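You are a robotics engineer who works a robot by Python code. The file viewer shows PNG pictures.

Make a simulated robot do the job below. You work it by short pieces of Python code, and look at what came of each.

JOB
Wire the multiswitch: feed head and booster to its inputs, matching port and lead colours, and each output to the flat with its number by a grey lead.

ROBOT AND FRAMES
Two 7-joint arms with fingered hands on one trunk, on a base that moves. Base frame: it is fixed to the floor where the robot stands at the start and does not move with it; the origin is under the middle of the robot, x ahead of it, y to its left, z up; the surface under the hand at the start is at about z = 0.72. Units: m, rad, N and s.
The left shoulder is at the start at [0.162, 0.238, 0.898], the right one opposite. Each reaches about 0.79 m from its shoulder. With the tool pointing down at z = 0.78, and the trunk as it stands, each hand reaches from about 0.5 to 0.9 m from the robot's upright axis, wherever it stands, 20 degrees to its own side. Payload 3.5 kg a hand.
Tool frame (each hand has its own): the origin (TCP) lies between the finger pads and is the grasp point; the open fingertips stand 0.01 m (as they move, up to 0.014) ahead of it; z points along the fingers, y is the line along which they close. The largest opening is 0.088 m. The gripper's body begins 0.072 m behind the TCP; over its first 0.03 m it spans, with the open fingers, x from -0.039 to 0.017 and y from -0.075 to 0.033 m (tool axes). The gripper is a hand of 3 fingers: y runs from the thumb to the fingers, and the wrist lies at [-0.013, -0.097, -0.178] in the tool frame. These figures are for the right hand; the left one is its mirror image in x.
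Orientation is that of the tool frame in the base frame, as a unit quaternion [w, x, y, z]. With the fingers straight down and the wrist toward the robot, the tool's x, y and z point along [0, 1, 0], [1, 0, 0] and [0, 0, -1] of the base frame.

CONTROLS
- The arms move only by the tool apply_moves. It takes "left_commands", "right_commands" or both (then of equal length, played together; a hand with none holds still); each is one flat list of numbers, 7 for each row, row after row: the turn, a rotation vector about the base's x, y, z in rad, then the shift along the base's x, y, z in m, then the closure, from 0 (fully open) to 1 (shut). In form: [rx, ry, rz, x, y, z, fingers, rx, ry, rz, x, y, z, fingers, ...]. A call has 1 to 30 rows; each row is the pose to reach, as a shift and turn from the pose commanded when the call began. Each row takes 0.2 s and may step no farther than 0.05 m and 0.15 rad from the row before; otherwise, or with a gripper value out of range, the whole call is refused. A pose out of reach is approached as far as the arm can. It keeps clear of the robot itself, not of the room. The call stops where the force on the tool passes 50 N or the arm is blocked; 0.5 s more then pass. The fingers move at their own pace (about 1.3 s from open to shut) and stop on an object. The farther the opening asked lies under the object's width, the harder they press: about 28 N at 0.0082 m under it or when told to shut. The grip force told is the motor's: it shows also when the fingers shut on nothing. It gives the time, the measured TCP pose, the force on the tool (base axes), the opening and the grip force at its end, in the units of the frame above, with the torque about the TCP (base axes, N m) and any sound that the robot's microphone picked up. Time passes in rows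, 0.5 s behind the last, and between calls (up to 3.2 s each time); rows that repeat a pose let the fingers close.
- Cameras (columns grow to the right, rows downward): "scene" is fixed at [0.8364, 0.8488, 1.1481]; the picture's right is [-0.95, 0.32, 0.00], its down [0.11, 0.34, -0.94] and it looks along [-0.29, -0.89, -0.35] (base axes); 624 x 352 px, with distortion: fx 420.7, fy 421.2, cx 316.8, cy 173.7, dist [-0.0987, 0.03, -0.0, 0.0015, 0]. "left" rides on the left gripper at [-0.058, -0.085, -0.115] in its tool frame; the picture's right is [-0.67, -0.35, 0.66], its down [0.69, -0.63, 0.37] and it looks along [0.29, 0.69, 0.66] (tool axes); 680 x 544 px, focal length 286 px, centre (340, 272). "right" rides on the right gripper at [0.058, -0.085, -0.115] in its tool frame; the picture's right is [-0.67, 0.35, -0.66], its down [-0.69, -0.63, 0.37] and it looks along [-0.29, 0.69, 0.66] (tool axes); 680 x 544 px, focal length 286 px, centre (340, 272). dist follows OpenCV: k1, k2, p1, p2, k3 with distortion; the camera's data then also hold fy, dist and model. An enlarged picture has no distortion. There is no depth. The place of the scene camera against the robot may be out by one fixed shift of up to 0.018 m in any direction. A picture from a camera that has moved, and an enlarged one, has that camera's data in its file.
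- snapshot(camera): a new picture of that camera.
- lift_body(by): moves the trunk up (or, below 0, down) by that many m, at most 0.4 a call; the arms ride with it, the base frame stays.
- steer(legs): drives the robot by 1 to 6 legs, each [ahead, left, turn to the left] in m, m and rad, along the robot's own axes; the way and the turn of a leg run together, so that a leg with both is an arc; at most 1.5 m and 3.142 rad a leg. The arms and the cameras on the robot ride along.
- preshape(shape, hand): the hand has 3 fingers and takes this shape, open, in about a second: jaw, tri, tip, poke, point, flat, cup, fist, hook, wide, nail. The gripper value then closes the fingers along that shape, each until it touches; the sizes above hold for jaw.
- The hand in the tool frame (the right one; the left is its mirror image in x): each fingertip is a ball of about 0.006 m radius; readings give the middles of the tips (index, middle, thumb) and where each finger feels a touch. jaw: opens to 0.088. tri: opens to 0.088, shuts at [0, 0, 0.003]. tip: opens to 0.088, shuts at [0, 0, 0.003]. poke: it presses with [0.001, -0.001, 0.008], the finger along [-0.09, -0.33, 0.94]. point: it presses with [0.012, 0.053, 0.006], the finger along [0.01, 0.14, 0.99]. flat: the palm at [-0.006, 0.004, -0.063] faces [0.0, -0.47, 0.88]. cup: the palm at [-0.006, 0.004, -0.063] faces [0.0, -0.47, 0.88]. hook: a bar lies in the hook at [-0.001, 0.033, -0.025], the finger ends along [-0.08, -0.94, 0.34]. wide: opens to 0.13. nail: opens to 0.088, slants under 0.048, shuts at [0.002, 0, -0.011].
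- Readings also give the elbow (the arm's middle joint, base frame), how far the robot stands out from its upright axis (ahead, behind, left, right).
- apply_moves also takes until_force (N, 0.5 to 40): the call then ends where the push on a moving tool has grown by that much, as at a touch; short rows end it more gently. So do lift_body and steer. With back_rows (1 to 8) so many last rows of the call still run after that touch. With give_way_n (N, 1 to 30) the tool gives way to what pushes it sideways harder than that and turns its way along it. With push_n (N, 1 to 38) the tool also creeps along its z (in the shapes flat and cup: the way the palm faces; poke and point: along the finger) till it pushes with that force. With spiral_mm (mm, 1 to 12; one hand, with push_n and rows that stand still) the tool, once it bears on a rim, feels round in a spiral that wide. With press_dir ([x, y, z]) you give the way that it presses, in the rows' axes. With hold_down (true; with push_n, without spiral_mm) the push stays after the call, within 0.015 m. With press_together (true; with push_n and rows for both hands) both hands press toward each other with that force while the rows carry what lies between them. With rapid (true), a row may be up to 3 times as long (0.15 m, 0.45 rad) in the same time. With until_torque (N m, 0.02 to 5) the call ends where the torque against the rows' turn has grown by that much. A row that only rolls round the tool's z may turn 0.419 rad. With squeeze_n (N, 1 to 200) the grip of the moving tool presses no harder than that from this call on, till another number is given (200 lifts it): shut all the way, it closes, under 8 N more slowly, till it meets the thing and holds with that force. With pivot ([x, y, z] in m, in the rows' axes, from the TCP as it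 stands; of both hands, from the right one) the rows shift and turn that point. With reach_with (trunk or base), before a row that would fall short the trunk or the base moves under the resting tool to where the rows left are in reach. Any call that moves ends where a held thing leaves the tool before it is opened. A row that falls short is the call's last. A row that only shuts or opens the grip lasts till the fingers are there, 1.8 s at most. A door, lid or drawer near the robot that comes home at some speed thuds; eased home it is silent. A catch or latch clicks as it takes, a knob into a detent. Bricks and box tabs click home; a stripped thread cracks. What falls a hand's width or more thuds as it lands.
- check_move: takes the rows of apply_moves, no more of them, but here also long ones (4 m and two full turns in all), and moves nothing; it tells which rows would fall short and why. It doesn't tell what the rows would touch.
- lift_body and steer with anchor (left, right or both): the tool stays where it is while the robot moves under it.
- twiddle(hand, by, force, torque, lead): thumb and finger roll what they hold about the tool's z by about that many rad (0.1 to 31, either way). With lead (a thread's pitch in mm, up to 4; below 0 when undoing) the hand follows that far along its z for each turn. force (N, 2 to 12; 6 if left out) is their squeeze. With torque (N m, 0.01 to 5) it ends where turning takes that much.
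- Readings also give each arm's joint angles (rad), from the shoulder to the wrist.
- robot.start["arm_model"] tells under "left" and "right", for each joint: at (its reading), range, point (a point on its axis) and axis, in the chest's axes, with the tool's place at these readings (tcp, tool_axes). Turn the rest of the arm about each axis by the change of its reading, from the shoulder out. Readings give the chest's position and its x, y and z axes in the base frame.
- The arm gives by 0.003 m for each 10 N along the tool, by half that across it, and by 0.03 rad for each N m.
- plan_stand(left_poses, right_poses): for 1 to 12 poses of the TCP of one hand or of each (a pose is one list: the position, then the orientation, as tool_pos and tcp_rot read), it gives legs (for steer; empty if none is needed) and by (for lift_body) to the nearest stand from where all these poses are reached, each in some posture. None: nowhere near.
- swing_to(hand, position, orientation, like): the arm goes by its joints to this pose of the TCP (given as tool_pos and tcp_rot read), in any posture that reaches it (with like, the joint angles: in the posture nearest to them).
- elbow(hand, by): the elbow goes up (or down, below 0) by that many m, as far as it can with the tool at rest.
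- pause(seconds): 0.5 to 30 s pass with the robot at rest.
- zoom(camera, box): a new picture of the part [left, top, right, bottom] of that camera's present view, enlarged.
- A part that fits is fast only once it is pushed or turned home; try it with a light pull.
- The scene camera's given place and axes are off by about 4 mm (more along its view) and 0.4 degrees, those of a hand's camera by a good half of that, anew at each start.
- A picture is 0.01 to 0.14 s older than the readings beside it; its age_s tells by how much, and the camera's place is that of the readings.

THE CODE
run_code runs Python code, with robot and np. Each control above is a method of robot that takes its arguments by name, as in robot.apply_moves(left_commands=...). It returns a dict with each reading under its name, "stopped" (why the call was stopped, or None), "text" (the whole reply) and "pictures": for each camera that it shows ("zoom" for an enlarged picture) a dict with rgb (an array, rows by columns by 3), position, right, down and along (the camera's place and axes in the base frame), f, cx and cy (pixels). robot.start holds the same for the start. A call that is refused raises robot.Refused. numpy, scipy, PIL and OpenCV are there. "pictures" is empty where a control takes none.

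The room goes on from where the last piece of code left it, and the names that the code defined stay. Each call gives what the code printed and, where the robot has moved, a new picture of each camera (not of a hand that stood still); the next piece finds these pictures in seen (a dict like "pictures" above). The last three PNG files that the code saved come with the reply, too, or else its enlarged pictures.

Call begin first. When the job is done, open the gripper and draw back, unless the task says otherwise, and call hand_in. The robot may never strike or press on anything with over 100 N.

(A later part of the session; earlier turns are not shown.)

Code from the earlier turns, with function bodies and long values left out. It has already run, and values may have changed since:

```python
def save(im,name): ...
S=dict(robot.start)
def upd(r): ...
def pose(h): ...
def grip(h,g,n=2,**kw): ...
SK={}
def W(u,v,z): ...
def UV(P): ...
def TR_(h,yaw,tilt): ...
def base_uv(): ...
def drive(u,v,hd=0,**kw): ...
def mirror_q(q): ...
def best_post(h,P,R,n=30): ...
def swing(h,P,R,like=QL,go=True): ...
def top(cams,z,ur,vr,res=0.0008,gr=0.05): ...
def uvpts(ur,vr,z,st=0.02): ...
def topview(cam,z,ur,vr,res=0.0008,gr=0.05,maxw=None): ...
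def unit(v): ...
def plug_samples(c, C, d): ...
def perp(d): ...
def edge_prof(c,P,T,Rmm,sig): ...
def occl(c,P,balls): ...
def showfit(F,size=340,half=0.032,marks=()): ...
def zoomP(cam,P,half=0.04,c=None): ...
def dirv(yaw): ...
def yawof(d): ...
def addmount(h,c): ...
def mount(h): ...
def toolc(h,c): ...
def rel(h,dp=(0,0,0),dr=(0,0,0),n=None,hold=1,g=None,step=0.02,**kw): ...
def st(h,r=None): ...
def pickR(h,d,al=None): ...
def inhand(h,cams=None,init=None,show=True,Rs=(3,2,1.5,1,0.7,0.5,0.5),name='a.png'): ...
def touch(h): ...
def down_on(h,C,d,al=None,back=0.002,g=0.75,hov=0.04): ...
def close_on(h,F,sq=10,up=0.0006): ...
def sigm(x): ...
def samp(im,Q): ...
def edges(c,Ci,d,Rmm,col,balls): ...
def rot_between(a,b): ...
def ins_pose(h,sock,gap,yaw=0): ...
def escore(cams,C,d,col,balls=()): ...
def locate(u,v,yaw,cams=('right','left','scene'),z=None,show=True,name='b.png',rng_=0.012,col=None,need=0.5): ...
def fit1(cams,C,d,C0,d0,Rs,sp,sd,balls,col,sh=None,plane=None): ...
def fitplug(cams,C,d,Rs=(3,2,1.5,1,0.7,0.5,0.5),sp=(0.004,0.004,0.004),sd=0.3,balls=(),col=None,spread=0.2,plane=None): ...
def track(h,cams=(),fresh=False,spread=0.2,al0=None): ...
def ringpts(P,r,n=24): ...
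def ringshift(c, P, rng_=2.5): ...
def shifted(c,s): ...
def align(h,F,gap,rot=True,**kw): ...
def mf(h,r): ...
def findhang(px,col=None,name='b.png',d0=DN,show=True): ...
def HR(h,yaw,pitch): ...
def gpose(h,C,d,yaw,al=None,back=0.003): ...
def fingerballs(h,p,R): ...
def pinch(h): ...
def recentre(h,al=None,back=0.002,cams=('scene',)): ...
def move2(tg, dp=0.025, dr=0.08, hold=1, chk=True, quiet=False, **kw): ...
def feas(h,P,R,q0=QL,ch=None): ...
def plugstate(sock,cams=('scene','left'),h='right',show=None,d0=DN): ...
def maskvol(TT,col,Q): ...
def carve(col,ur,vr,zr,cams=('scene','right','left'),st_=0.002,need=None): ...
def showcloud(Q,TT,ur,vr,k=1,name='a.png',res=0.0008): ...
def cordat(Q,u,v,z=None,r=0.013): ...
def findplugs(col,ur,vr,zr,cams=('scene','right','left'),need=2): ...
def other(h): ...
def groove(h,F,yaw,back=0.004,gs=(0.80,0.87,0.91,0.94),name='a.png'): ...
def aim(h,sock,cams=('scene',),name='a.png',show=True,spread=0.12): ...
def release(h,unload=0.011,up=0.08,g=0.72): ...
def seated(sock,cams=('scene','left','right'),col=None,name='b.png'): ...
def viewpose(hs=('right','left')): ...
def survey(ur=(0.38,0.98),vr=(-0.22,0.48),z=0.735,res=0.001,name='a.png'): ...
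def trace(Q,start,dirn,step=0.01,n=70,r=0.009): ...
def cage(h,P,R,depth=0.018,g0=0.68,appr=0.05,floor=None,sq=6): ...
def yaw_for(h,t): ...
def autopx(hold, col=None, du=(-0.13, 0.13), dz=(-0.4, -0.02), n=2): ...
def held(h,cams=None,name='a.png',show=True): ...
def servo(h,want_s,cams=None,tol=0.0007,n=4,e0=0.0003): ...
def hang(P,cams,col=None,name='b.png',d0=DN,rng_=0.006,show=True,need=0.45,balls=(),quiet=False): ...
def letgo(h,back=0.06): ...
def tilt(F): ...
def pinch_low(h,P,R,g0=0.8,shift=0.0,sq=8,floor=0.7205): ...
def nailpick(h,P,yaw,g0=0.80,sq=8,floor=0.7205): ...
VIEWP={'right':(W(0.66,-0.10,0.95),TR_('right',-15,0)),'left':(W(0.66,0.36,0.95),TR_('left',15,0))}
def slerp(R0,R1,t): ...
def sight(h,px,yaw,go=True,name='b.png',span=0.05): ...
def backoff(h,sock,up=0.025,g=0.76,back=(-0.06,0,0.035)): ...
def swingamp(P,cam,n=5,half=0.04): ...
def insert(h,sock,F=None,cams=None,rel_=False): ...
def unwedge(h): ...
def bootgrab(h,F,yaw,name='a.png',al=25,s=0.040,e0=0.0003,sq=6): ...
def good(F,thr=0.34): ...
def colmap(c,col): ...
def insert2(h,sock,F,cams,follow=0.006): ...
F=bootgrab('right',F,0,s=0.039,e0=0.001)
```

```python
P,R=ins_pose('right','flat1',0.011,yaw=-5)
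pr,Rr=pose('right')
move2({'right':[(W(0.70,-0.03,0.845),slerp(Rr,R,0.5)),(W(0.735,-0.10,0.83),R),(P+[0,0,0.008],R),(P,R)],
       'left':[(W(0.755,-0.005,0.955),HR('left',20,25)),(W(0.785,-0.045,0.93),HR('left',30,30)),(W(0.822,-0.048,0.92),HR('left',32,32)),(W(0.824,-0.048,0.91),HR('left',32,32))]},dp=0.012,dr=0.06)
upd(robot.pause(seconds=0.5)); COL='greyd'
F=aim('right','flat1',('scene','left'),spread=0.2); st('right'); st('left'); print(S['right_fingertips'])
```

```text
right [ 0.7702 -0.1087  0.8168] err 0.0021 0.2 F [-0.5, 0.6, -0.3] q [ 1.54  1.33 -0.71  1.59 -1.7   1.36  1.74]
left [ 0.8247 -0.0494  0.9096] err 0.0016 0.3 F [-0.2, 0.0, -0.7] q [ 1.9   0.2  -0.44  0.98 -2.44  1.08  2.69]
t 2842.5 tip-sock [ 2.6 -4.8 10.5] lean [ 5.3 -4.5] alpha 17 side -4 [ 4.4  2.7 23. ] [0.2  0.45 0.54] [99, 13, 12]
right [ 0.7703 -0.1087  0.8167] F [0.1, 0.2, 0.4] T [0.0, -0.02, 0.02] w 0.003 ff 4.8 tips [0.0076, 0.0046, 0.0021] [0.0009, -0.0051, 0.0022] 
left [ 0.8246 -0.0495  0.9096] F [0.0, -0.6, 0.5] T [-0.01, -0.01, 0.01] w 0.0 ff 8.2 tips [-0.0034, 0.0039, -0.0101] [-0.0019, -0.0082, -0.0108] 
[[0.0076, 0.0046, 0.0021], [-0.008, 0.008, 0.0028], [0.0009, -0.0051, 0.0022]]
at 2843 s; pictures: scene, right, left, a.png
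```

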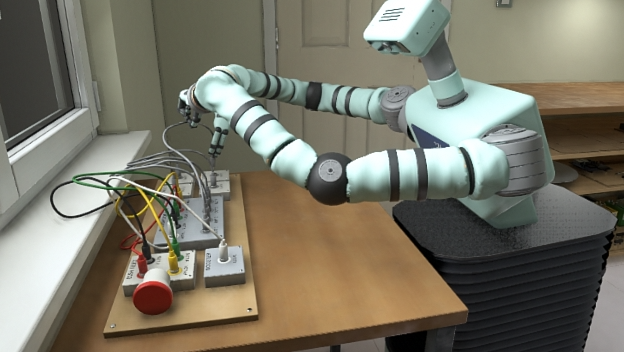

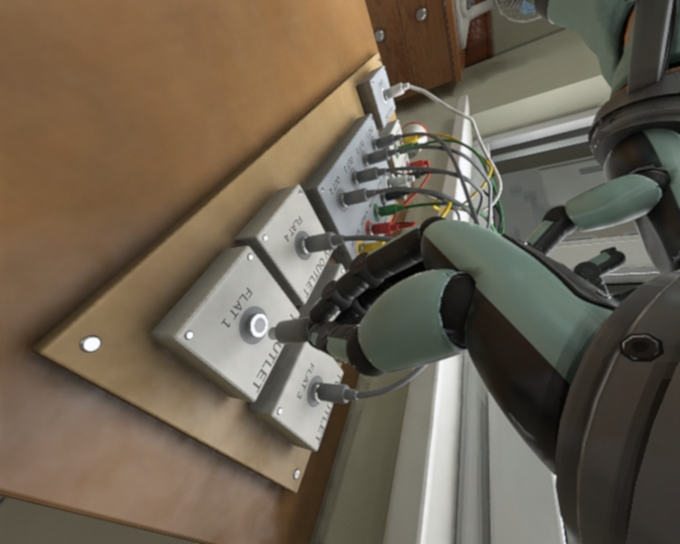

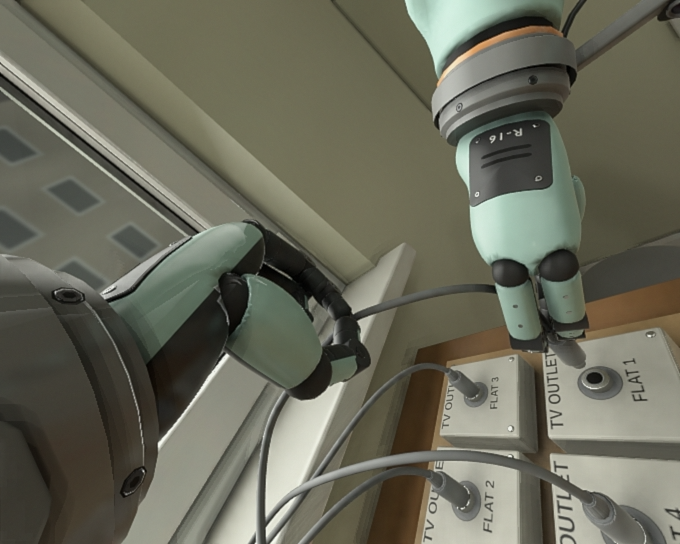

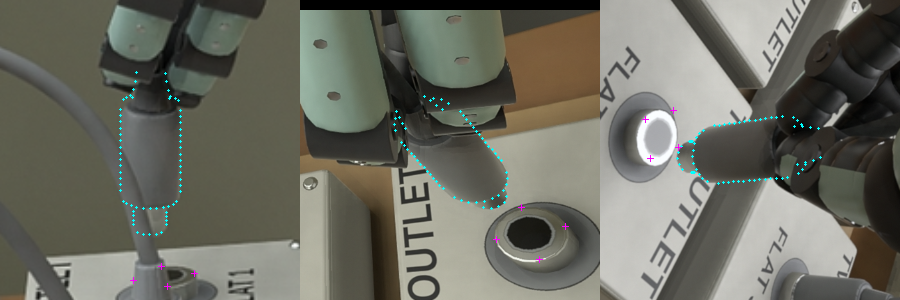

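```python
import inspect
print(COL, F.keys() if isinstance(F,dict) else type(F))
st()
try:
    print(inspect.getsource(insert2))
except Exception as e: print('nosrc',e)
r=robot.snapshot(camera='scene'); r=robot.snapshot(camera='left'); r=robot.snapshot(camera='right')
```

```text
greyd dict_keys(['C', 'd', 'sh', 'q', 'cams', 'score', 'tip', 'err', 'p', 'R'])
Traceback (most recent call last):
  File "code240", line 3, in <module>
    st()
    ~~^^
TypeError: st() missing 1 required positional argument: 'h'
at 2843 s; pictures: none, as the robot has not moved
```

```python
st('right'); st('left')
import dis
F=aim('right','flat1',('scene','left'))
```

```text
right [ 0.7703 -0.1087  0.8167] F [0.1, 0.2, 0.4] T [0.0, -0.02, 0.02] w 0.003 ff 4.8 tips [0.0076, 0.0046, 0.0021] [0.0009, -0.0051, 0.0022] 
left [ 0.8246 -0.0495  0.9096] F [0.0, -0.6, 0.5] T [-0.01, -0.01, 0.01] w 0.0 ff 8.2 tips [-0.0034, 0.0039, -0.0101] [-0.0019, -0.0082, -0.0108] 
t 2842.5 tip-sock [ 3.1 -4.8 10.4] lean [ 6.1 -4. ] alpha 17 side -3 [ 4.4  2.7 23.1] [0.19 0.42 0.55] [99, 14, 12]
at 2843 s; pictures: a.png
```

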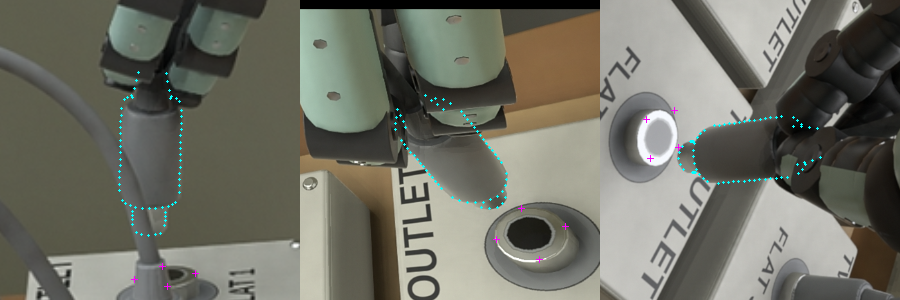

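```python
res=insert2('right','flat1',F,('scene','left'),follow=0.008)
st('right'); st('left')
```

```text
t 2844.0 tip-sock [0.1 1.4 4.3] lean [-0.5  0.4] alpha 17 side -3 [ 4.5  3.  23. ] [0.22 0.56 0.72] [99, 12, 13]
t 2844.9 tip-sock [-0.4  0.2  1.9] lean [-0.4  0.1] alpha 17 side -3 [ 4.2  3.4 24.1] [0.19 0.55 0.76] [99, 12, 13]
t 2848.4 tip-sock [ 0.1  0.7 -2. ] lean [0.  1.1] alpha 17 side -2 [ 4.3  3.1 23.2] [0.24 0.45 0.76] [99, 10, 10]
t 2849.8 tip-sock [ 0.1 -0.7 -3.7] lean [0.1 0.5] alpha 17 side -3 [ 4.6  2.3 20.6] [0.24 0.57 0.75] [99, 9, 10]
0.3:2 -1.2:3 -3.1:6 -3.2:7 -6.2:9 -6.8:11 -9.9:9* heard: snap -9.8:11 -10.3:14 [-0.2  0.4 13.5]
right [ 0.7718 -0.1078  0.7958] F [-0.6, -0.3, 14.2] T [0.02, -0.01, -0.01] w 0.0012 ff 6.1 tips [0.0068, 0.0025, 0.0021] [0.0001, -0.0038, 0.0012] 
left [ 0.8228 -0.0498  0.9   ] F [0.9, 0.7, 0.2] T [0.0, 0.0, 0.0] w 0.0 ff 8.2 tips [-0.0036, 0.0029, -0.0101] [-0.0019, -0.0082, -0.0108]
at 2853 s; pictures: scene, right, left, c.png
```

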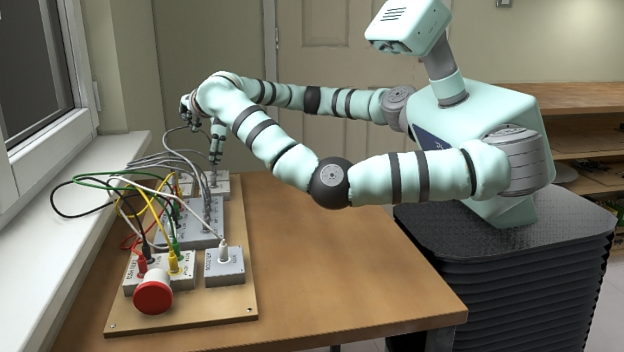

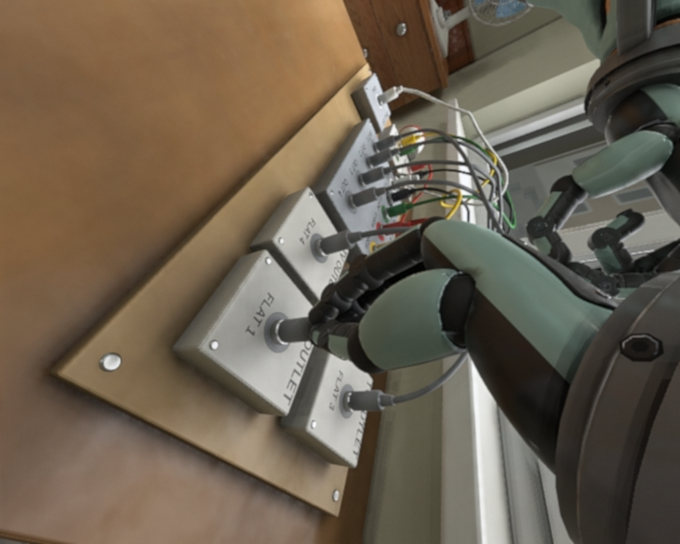

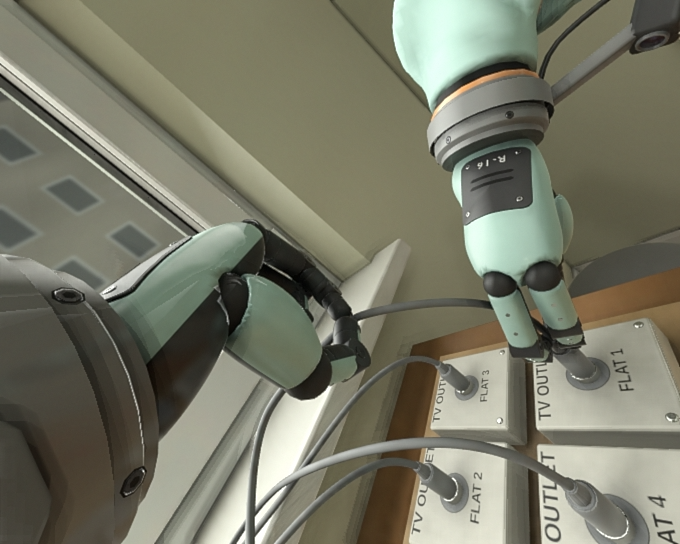

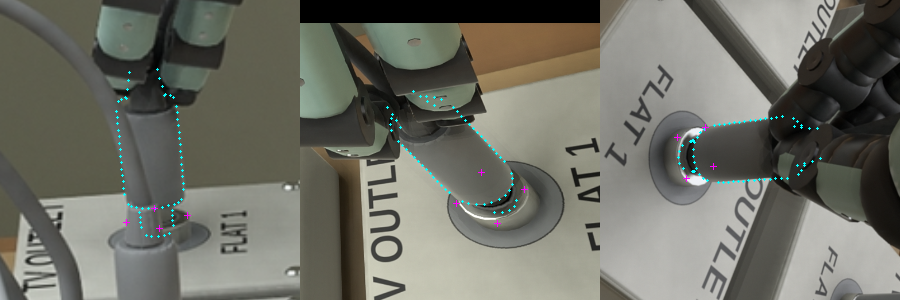

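```python
rel('left',[0,0,-0.012])
release('right',up=0.015,g=0.76)
rel('right',W(-0.06,0,0.04)-W(0,0,0),step=0.012,until_force=4)
st('right'); st('left')
seated('flat1',cams=('left','right'))
```

```text
right [ 0.7732 -0.1082  0.8115] F [-0.6, -0.3, 0.1] T [-0.02, 0.02, 0.0] w 0.0221 ff 0.1 tips [0.007, 0.0169, 0.0039] [0.0003, -0.0182, 0.0037]  
right [ 0.7136 -0.1092  0.851 ] F [0.5, 0.4, -0.6] T [0.04, -0.01, -0.01] w 0.0221 ff 0.0 tips [0.007, 0.0169, 0.0039] [0.0003, -0.0182, 0.0037] 
left [ 0.8244 -0.0498  0.8854] F [0.4, 0.4, 0.1] T [-0.01, 0.02, -0.01] w 0.0 ff 7.7 tips [-0.0036, 0.0029, -0.0101] [-0.0019, -0.0082, -0.0108] 
hang [ 0.7758 -0.1045  0.7748] lean [-0.1 -0.2] [0.4  0.63]
flat1 gap 0.6
at 2862 s; pictures: scene, right, left, b.png
```

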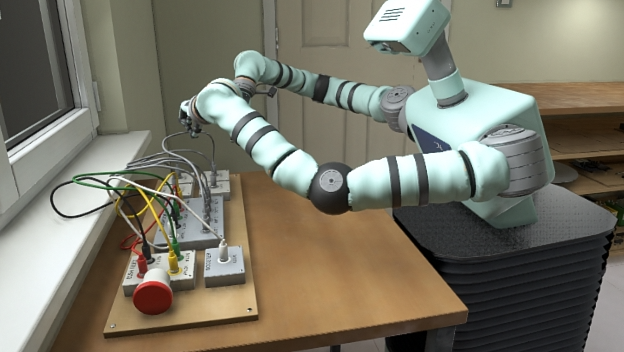

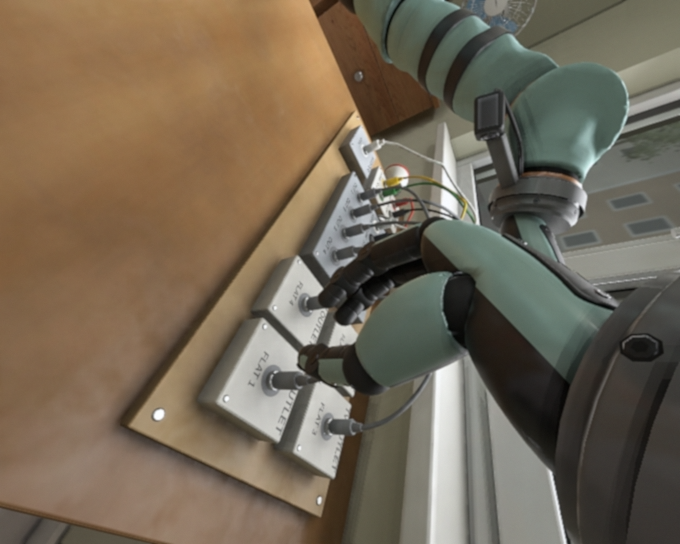

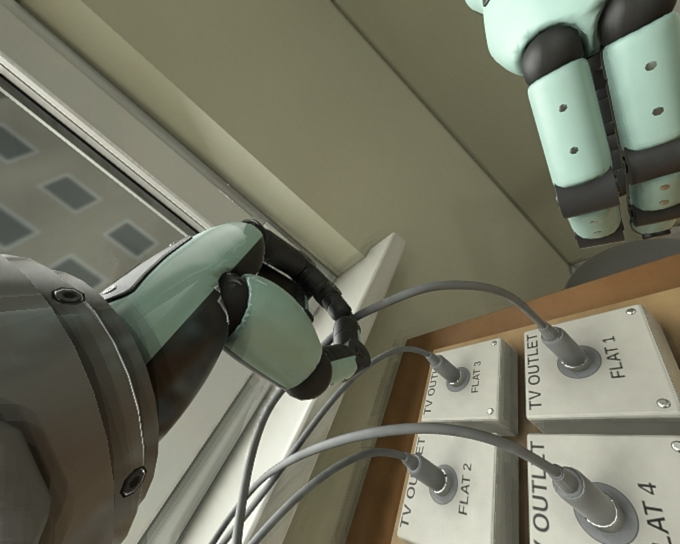

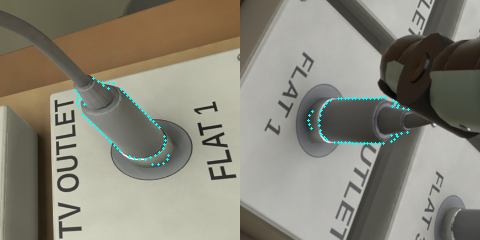

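```python
grip('left',0.55,3,squeeze_n=200)
p,R=pose('left')
z=R[:,2] if hasattr(R,'shape') else R.as_matrix()[:,2]
print(p,z)
rel('left',-0.03*z+np.array([0,0,0.035]),step=0.012,until_force=4)
st('left')
```

```text
[ 0.8143 -0.1378  0.887 ] [ 0.2286 -0.4745 -0.8501]
left [ 0.8156 -0.0363  0.9482] F [0.7, 0.4, -2.2] T [-0.02, -0.05, 0.03] w 0.0415 ff 0.1 tips [-0.001, 0.0246, -0.0111] [-0.0008, -0.0267, -0.0118]
at 2866 s; pictures: scene, left
```

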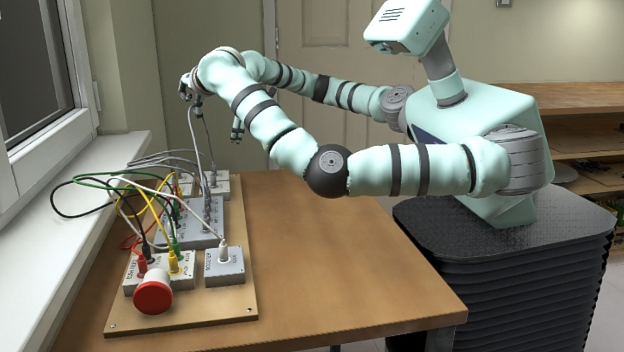

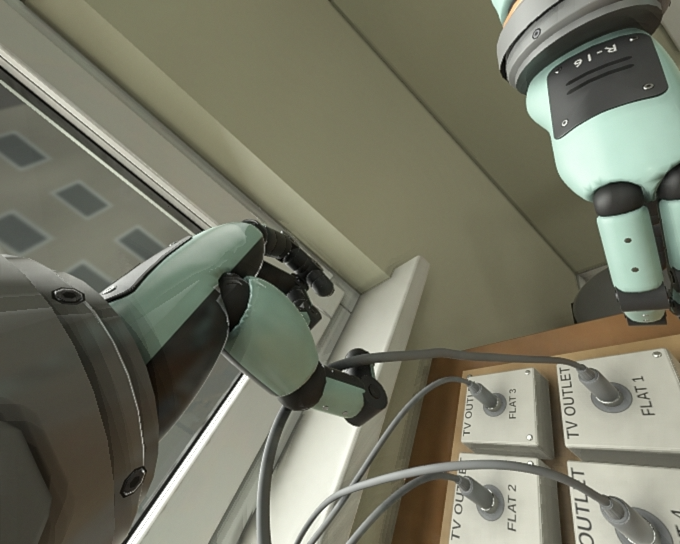

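```python
rel('left',[0,0,-0.03],step=0.01,until_force=4)
st('left')
p,R=pose('left'); print(np.round(np.array(R if hasattr(R,'shape') else R.as_matrix()),2))
a=robot.zoom(camera='left',box=[220,220,460,460])
b=robot.zoom(camera='scene',box=[130,60,270,200])
c=robot.snapshot(camera='right')
from PIL import Image
Image.fromarray(a['pictures']['zoom']['rgb']).save('a.png');Image.fromarray(b['pictures']['zoom']['rgb']).save('b.png');Image.fromarray(c['pictures']['right']['rgb']).save('c.png')
```

```text
left [ 0.815  -0.0358  0.9183] F [-0.2, 0.0, 0.6] T [0.03, 0.02, -0.03] w 0.0404 ff 0.1 tips [-0.001, 0.0246, -0.0111] [-0.0007, -0.0262, -0.0119] 
[[ 0.9   0.37  0.23]
 [ 0.43 -0.77 -0.47]
 [ 0.    0.53 -0.85]]
at 2868 s; pictures: scene, left, a.png, b.png, c.png
```

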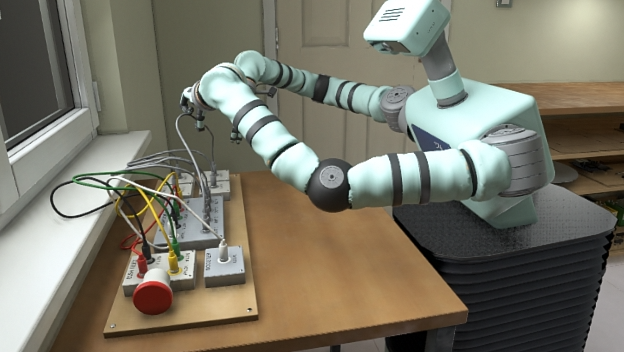

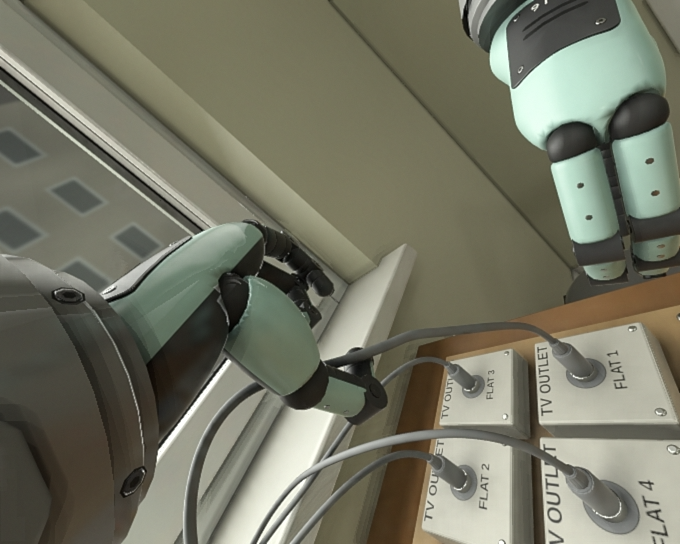

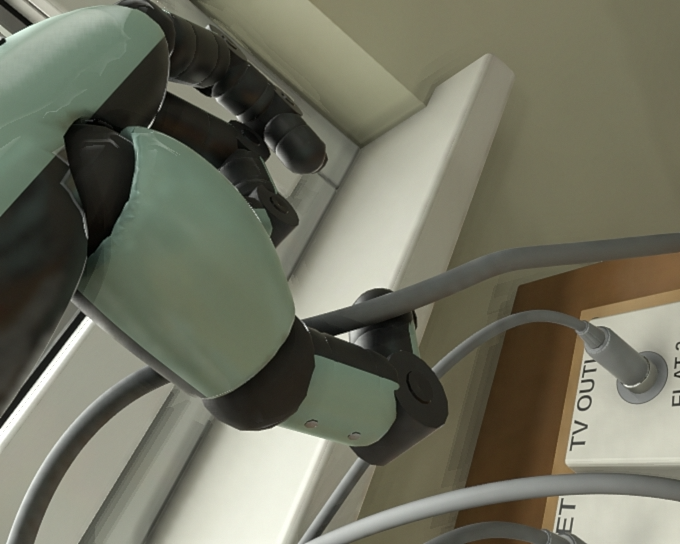

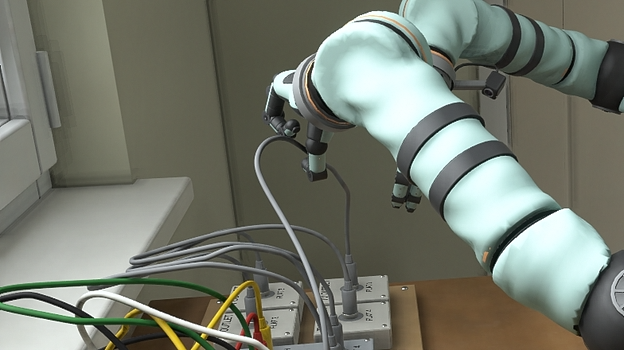

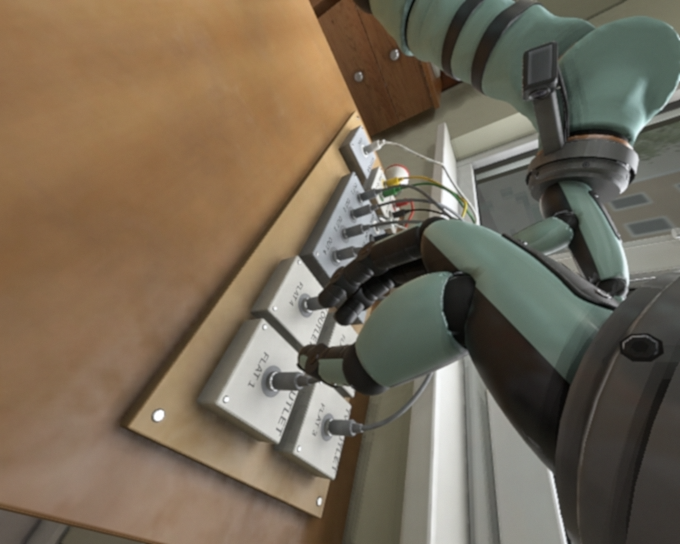

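```python
rel('left',[0,0,-0.008],step=0.01)
grip('left',0.15,4)
st('left')
a=robot.zoom(camera='left',box=[220,220,500,500])
b=robot.zoom(camera='scene',box=[130,60,270,200])
Image.fromarray(a['pictures']['zoom']['rgb']).save('a.png');Image.fromarray(b['pictures']['zoom']['rgb']).save('b.png')
```

```text
left [ 0.8163 -0.0364  0.9094] F [-0.1, -0.6, -0.2] T [-0.01, 0.01, 0.0] w 0.0771 ff 0.2 tips [-0.0003, 0.0428, 0.0039] [-0.0001, -0.0444, 0.0021]
at 2870 s; pictures: scene, left, a.png, b.png
```

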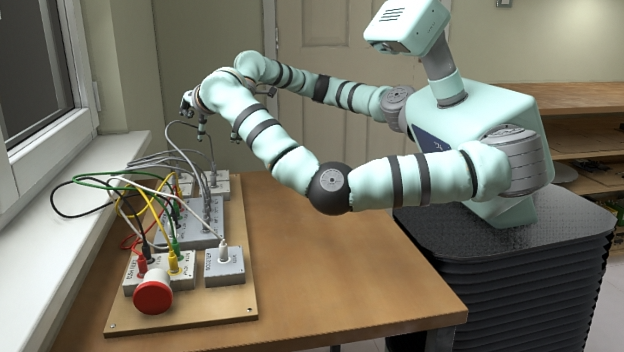

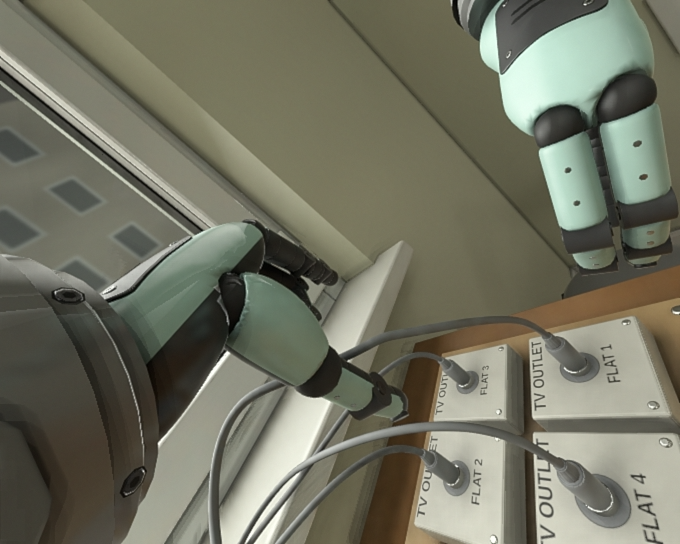

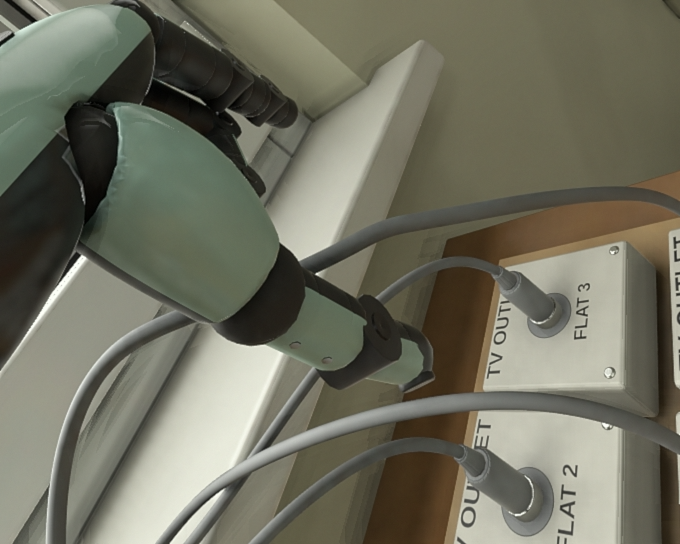

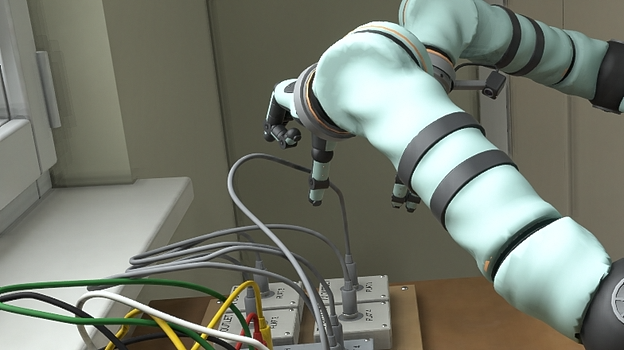

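```python
p,R=pose('left'); z=np.array(R)[:,2]
rel('left',-0.04*z+np.array([0,0,0.02]),step=0.012,until_force=2.5)
st('left')
b=robot.zoom(camera='scene',box=[130,60,270,200])
Image.fromarray(b['pictures']['zoom']['rgb']).save('b.png')
```

```text
left [ 0.8039 -0.0171  0.9634] F [0.8, -0.8, 0.3] T [0.02, 0.01, 0.01] w 0.0771 ff 0.1 tips [-0.0003, 0.0428, 0.0039] [-0.0001, -0.0444, 0.0021]
at 2873 s; pictures: scene, left, b.png
```

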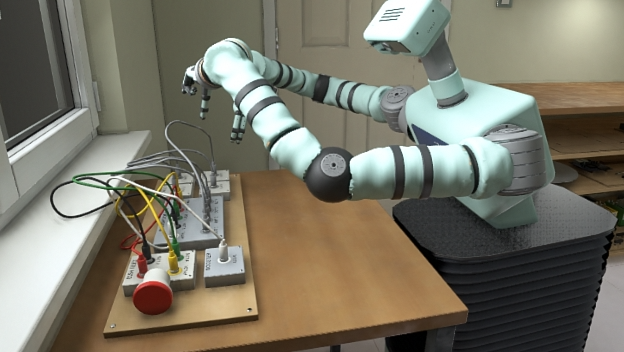

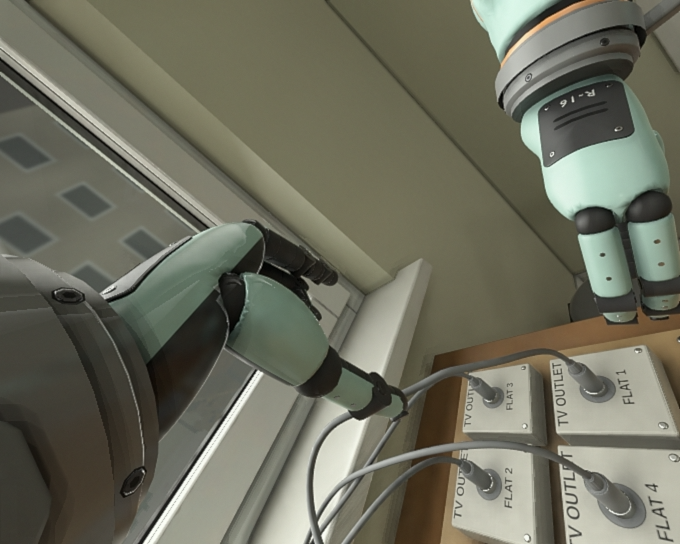

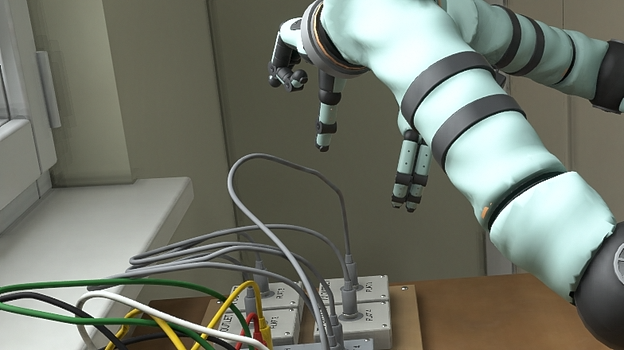

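```python
rel('left',[0,0,0.04],step=0.02,until_force=4)
move2({'left':(W(0.76,0.2,1.02),HR('left',10,15))})
viewpose()
st('left');st('right')
b=robot.zoom(camera='scene',box=[30,110,290,340])
Image.fromarray(b['pictures']['zoom']['rgb']).save('b.png')
```

```text
Traceback (most recent call last):
  File "code248", line 2, in <module>
    move2({'left':(W(0.76,0.2,1.02),HR('left',10,15))})
    ~~~~~^^^^^^^^^^^^^^^^^^^^^^^^^^^^^^^^^^^^^^^^^^^^^^
  File "code52", line 7, in move2
    w={h:Rot.from_matrix(nxt[h][1]@cur[h][1].T).as_rotvec() for h in hs}
                         ~~~~~~~~~^~~~~~~~~~~~
ValueError: matmul: Input operand 0 does not have enough dimensions (has 0, gufunc core with signature (n?,k),(k,m?)->(n?,m?) requires 1)
at 2875 s; pictures: scene, left
```

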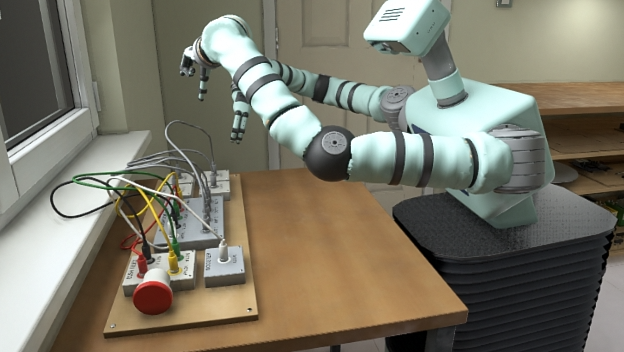

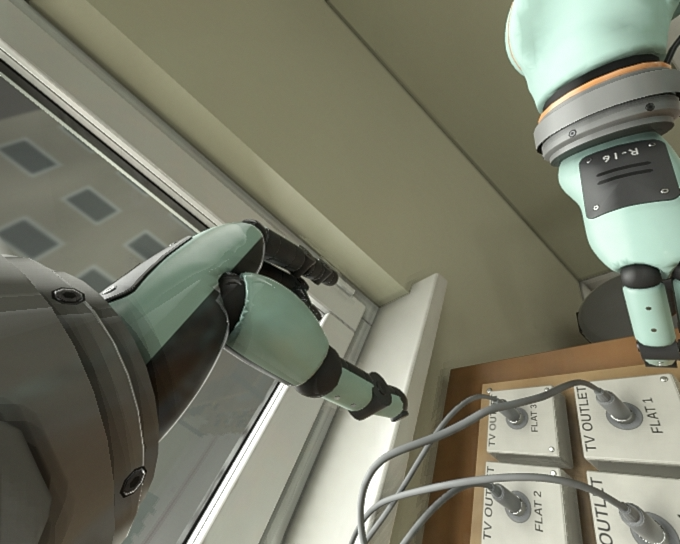

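```python
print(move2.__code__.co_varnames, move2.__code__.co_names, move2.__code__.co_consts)
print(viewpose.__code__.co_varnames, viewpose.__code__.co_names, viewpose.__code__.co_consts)
print(VIEWP)
print(type(HR('left',10,15)), HR('left',10,15))
dis.dis(viewpose)
```

```text
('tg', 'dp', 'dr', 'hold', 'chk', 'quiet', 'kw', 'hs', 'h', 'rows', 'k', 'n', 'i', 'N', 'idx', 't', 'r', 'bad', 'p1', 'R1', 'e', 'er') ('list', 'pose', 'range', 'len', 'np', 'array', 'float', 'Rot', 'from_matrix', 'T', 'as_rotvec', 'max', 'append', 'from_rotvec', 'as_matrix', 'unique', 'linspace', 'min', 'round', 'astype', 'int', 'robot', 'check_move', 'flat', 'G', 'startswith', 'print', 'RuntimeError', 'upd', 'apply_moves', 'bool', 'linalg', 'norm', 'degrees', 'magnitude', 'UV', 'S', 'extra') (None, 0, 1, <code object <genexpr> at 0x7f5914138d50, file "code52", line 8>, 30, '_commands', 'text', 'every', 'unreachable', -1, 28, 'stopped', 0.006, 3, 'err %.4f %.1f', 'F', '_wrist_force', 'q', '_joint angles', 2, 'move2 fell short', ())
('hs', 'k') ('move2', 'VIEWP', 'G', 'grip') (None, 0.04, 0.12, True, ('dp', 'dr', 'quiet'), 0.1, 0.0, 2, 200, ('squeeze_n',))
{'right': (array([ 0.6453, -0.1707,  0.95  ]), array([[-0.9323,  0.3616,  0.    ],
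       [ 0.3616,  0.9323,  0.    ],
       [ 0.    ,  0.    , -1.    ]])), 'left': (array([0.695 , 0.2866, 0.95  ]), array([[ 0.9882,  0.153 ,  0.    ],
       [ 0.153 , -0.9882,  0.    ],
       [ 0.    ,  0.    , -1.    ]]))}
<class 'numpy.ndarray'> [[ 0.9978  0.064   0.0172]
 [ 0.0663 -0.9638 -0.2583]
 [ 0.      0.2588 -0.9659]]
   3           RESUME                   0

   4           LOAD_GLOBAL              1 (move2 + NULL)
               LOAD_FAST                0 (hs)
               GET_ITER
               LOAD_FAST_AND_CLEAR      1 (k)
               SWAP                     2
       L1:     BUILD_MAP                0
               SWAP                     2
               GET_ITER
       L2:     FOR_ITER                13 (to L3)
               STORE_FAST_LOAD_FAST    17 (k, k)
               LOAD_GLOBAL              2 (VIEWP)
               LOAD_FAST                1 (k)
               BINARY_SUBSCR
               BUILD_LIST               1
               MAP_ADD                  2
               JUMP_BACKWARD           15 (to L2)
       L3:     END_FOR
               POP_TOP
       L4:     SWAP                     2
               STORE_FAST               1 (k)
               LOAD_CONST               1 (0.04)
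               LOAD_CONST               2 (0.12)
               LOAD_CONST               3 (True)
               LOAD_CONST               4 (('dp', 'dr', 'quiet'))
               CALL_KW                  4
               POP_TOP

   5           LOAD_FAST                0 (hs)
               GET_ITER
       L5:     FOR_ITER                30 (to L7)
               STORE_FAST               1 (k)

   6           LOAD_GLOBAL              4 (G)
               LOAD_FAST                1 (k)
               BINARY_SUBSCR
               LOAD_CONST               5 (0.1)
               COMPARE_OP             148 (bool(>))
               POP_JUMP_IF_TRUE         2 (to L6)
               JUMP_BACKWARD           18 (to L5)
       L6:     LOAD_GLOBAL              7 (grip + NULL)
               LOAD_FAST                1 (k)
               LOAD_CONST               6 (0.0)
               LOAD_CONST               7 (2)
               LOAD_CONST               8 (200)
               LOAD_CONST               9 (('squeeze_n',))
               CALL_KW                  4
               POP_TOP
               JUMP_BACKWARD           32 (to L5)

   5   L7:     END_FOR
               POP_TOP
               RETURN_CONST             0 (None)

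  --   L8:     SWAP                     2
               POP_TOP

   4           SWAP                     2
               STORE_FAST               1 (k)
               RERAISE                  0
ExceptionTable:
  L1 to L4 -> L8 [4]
at 2875 s; pictures: none, as the robot has not moved
```

```python
move2({'left':[(W(0.76,0.2,1.02),HR('left',10,15))]})
viewpose()
st('left');st('right')
b=robot.zoom(camera='scene',box=[30,110,290,340])
Image.fromarray(b['pictures']['zoom']['rgb']).save('b.png')
```

```text
left [0.7592 0.1992 1.0208] err 0.0014 0.3 F [-0.2, 0.4, 0.2] q [ 2.07  0.78 -0.5   1.04 -2.    1.95  1.97]
left [0.6602 0.3606 0.9486] F [0.5, -0.6, -0.7] T [0.02, 0.0, -0.02] w 0.0839 ff 0.2 tips [-0.0007, 0.0465, 0.0035] [0.0002, -0.0498, 0.0012] 
right [ 0.6603 -0.1006  0.951 ] F [-0.4, 0.0, 0.0] T [0.02, -0.01, 0.0] w 0.079 ff 0.1 tips [0.0063, 0.0503, 0.0022] [0.0001, -0.0498, 0.0013]
at 2891 s; pictures: scene, right, left, b.png
```

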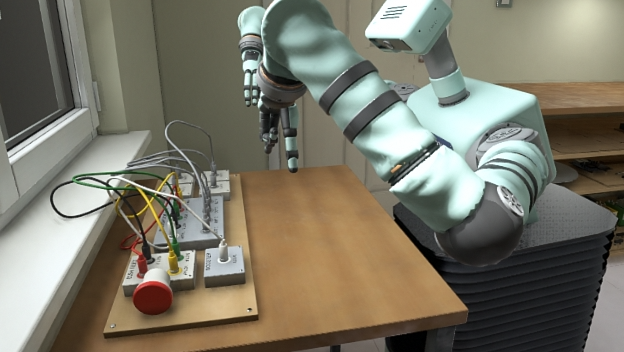

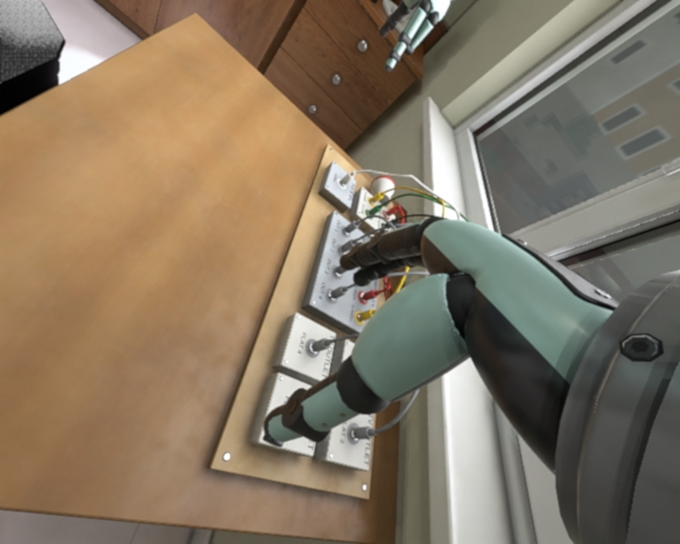

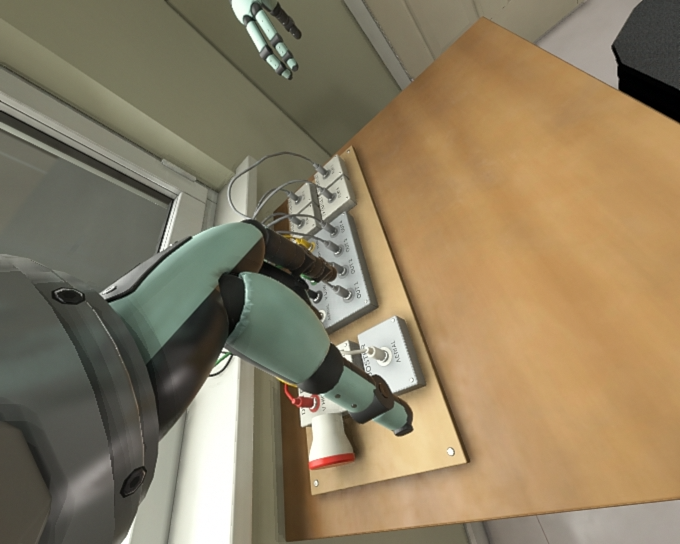

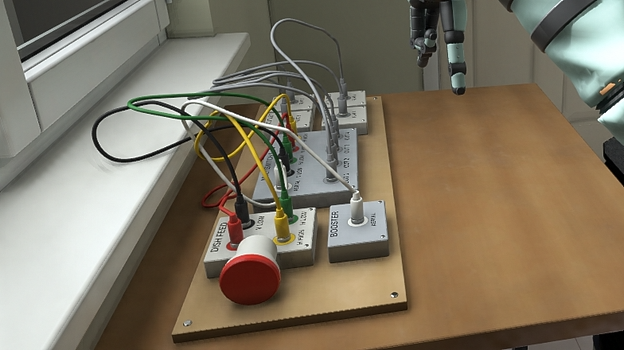

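```python
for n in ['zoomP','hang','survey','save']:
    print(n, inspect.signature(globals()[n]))
print({k:np.round(v,4).tolist() for k,v in SK.items()})
for s,c,cams in [('out1','greyd',('scene','left')),('b_white','white',('scene','left')),('flat4','greyd',('left','right'))]:
    try: seated(s,cams=cams,col=c,name=s+'.png')
    except Exception as e: print(s,'err',e)
```

```text
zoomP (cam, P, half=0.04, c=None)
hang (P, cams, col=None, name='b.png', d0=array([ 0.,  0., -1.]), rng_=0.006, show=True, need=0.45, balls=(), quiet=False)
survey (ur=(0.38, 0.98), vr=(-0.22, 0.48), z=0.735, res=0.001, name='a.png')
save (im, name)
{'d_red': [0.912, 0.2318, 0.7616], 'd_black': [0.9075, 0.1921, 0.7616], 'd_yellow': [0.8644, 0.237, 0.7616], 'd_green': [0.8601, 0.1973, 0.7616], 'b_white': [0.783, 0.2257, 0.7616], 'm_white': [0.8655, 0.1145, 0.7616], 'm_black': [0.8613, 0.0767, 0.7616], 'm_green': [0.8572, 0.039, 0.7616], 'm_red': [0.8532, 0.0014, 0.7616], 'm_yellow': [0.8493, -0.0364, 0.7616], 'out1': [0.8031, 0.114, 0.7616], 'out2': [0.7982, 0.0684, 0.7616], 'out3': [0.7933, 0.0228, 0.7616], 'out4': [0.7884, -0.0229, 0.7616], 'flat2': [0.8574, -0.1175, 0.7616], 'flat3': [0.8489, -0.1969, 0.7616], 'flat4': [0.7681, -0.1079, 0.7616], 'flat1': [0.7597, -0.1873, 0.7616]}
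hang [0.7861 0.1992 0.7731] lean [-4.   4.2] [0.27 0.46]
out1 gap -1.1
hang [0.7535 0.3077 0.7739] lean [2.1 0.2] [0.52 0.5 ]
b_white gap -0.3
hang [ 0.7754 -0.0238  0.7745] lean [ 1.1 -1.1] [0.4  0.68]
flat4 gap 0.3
at 2895 s; pictures: out1.png, b_white.png, flat4.png
```

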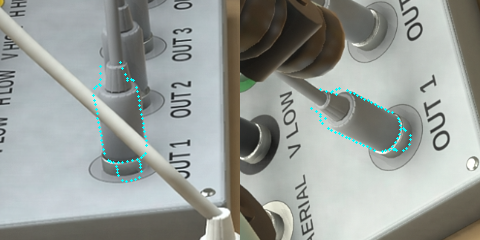

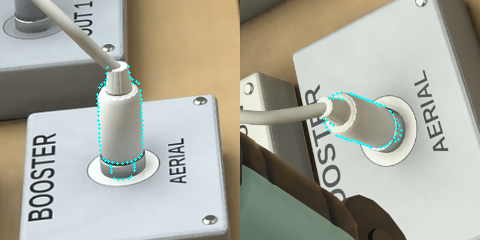

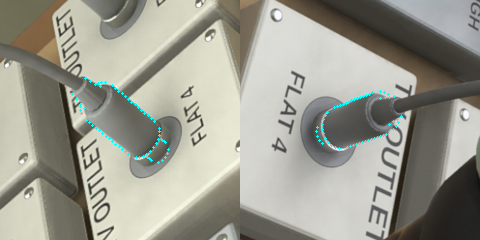

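```python
move2({'left':[(W(0.66,0.30,0.88),HR('left',50,0))],'right':[(W(0.66,-0.06,0.88),HR('right',50,0))]},until_force=5)
```

```text
left [0.66   0.3017 0.8813] err 0.0022 0.4 F [-0.5, 0.1, 0.2] q [ 1.53  1.16 -0.34  2.03 -2.34  1.99  2.89]
right [ 0.6603 -0.0611  0.8784] err 0.0020 0.3 F [-0.7, -0.4, -0.3] q [ 2.04  1.16 -1.13  1.37 -1.68  2.42  0.69]
at 2902 s; pictures: scene, right, left
```

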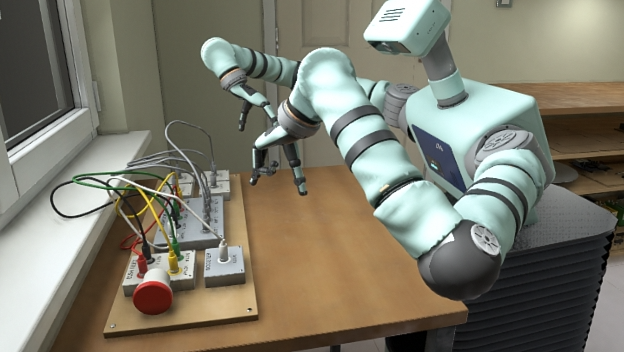

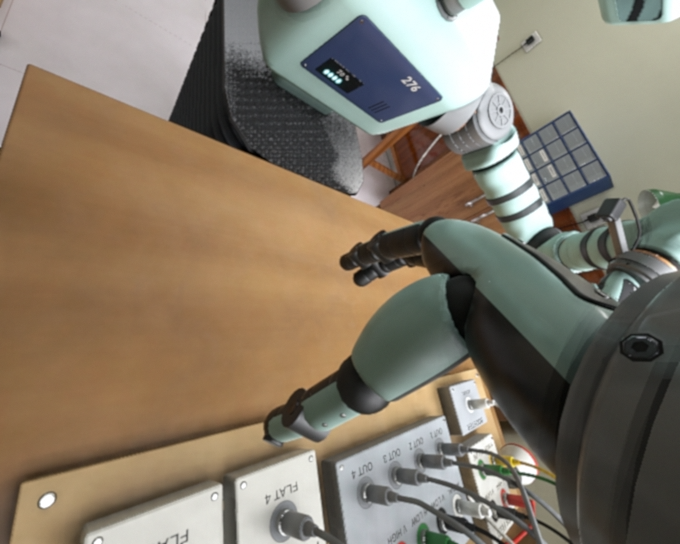

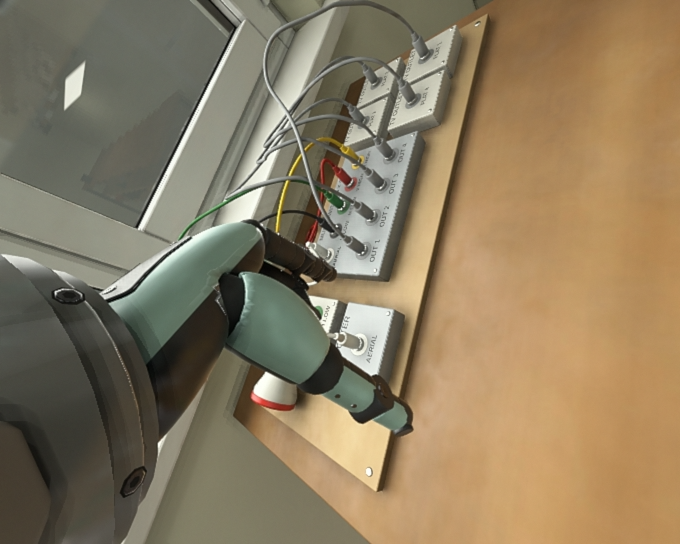

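```python
move2({'right':[(W(0.66,-0.10,0.92),HR('right',-30,0))]},until_force=5)
a=robot.zoom(camera='left',box=[290,130,430,280])
b=robot.zoom(camera='left',box=[320,10,480,160])
Image.fromarray(a['pictures']['zoom']['rgb']).save('a.png');Image.fromarray(b['pictures']['zoom']['rgb']).save('b.png')
```

```text
right [ 0.6599 -0.0995  0.921 ] err 0.0011 0.4 F [-0.6, 0.0, 0.0] q [ 1.74  1.53 -0.66  1.81 -1.66  1.67  2.42]
at 2908 s; pictures: scene, right, a.png, b.png
```

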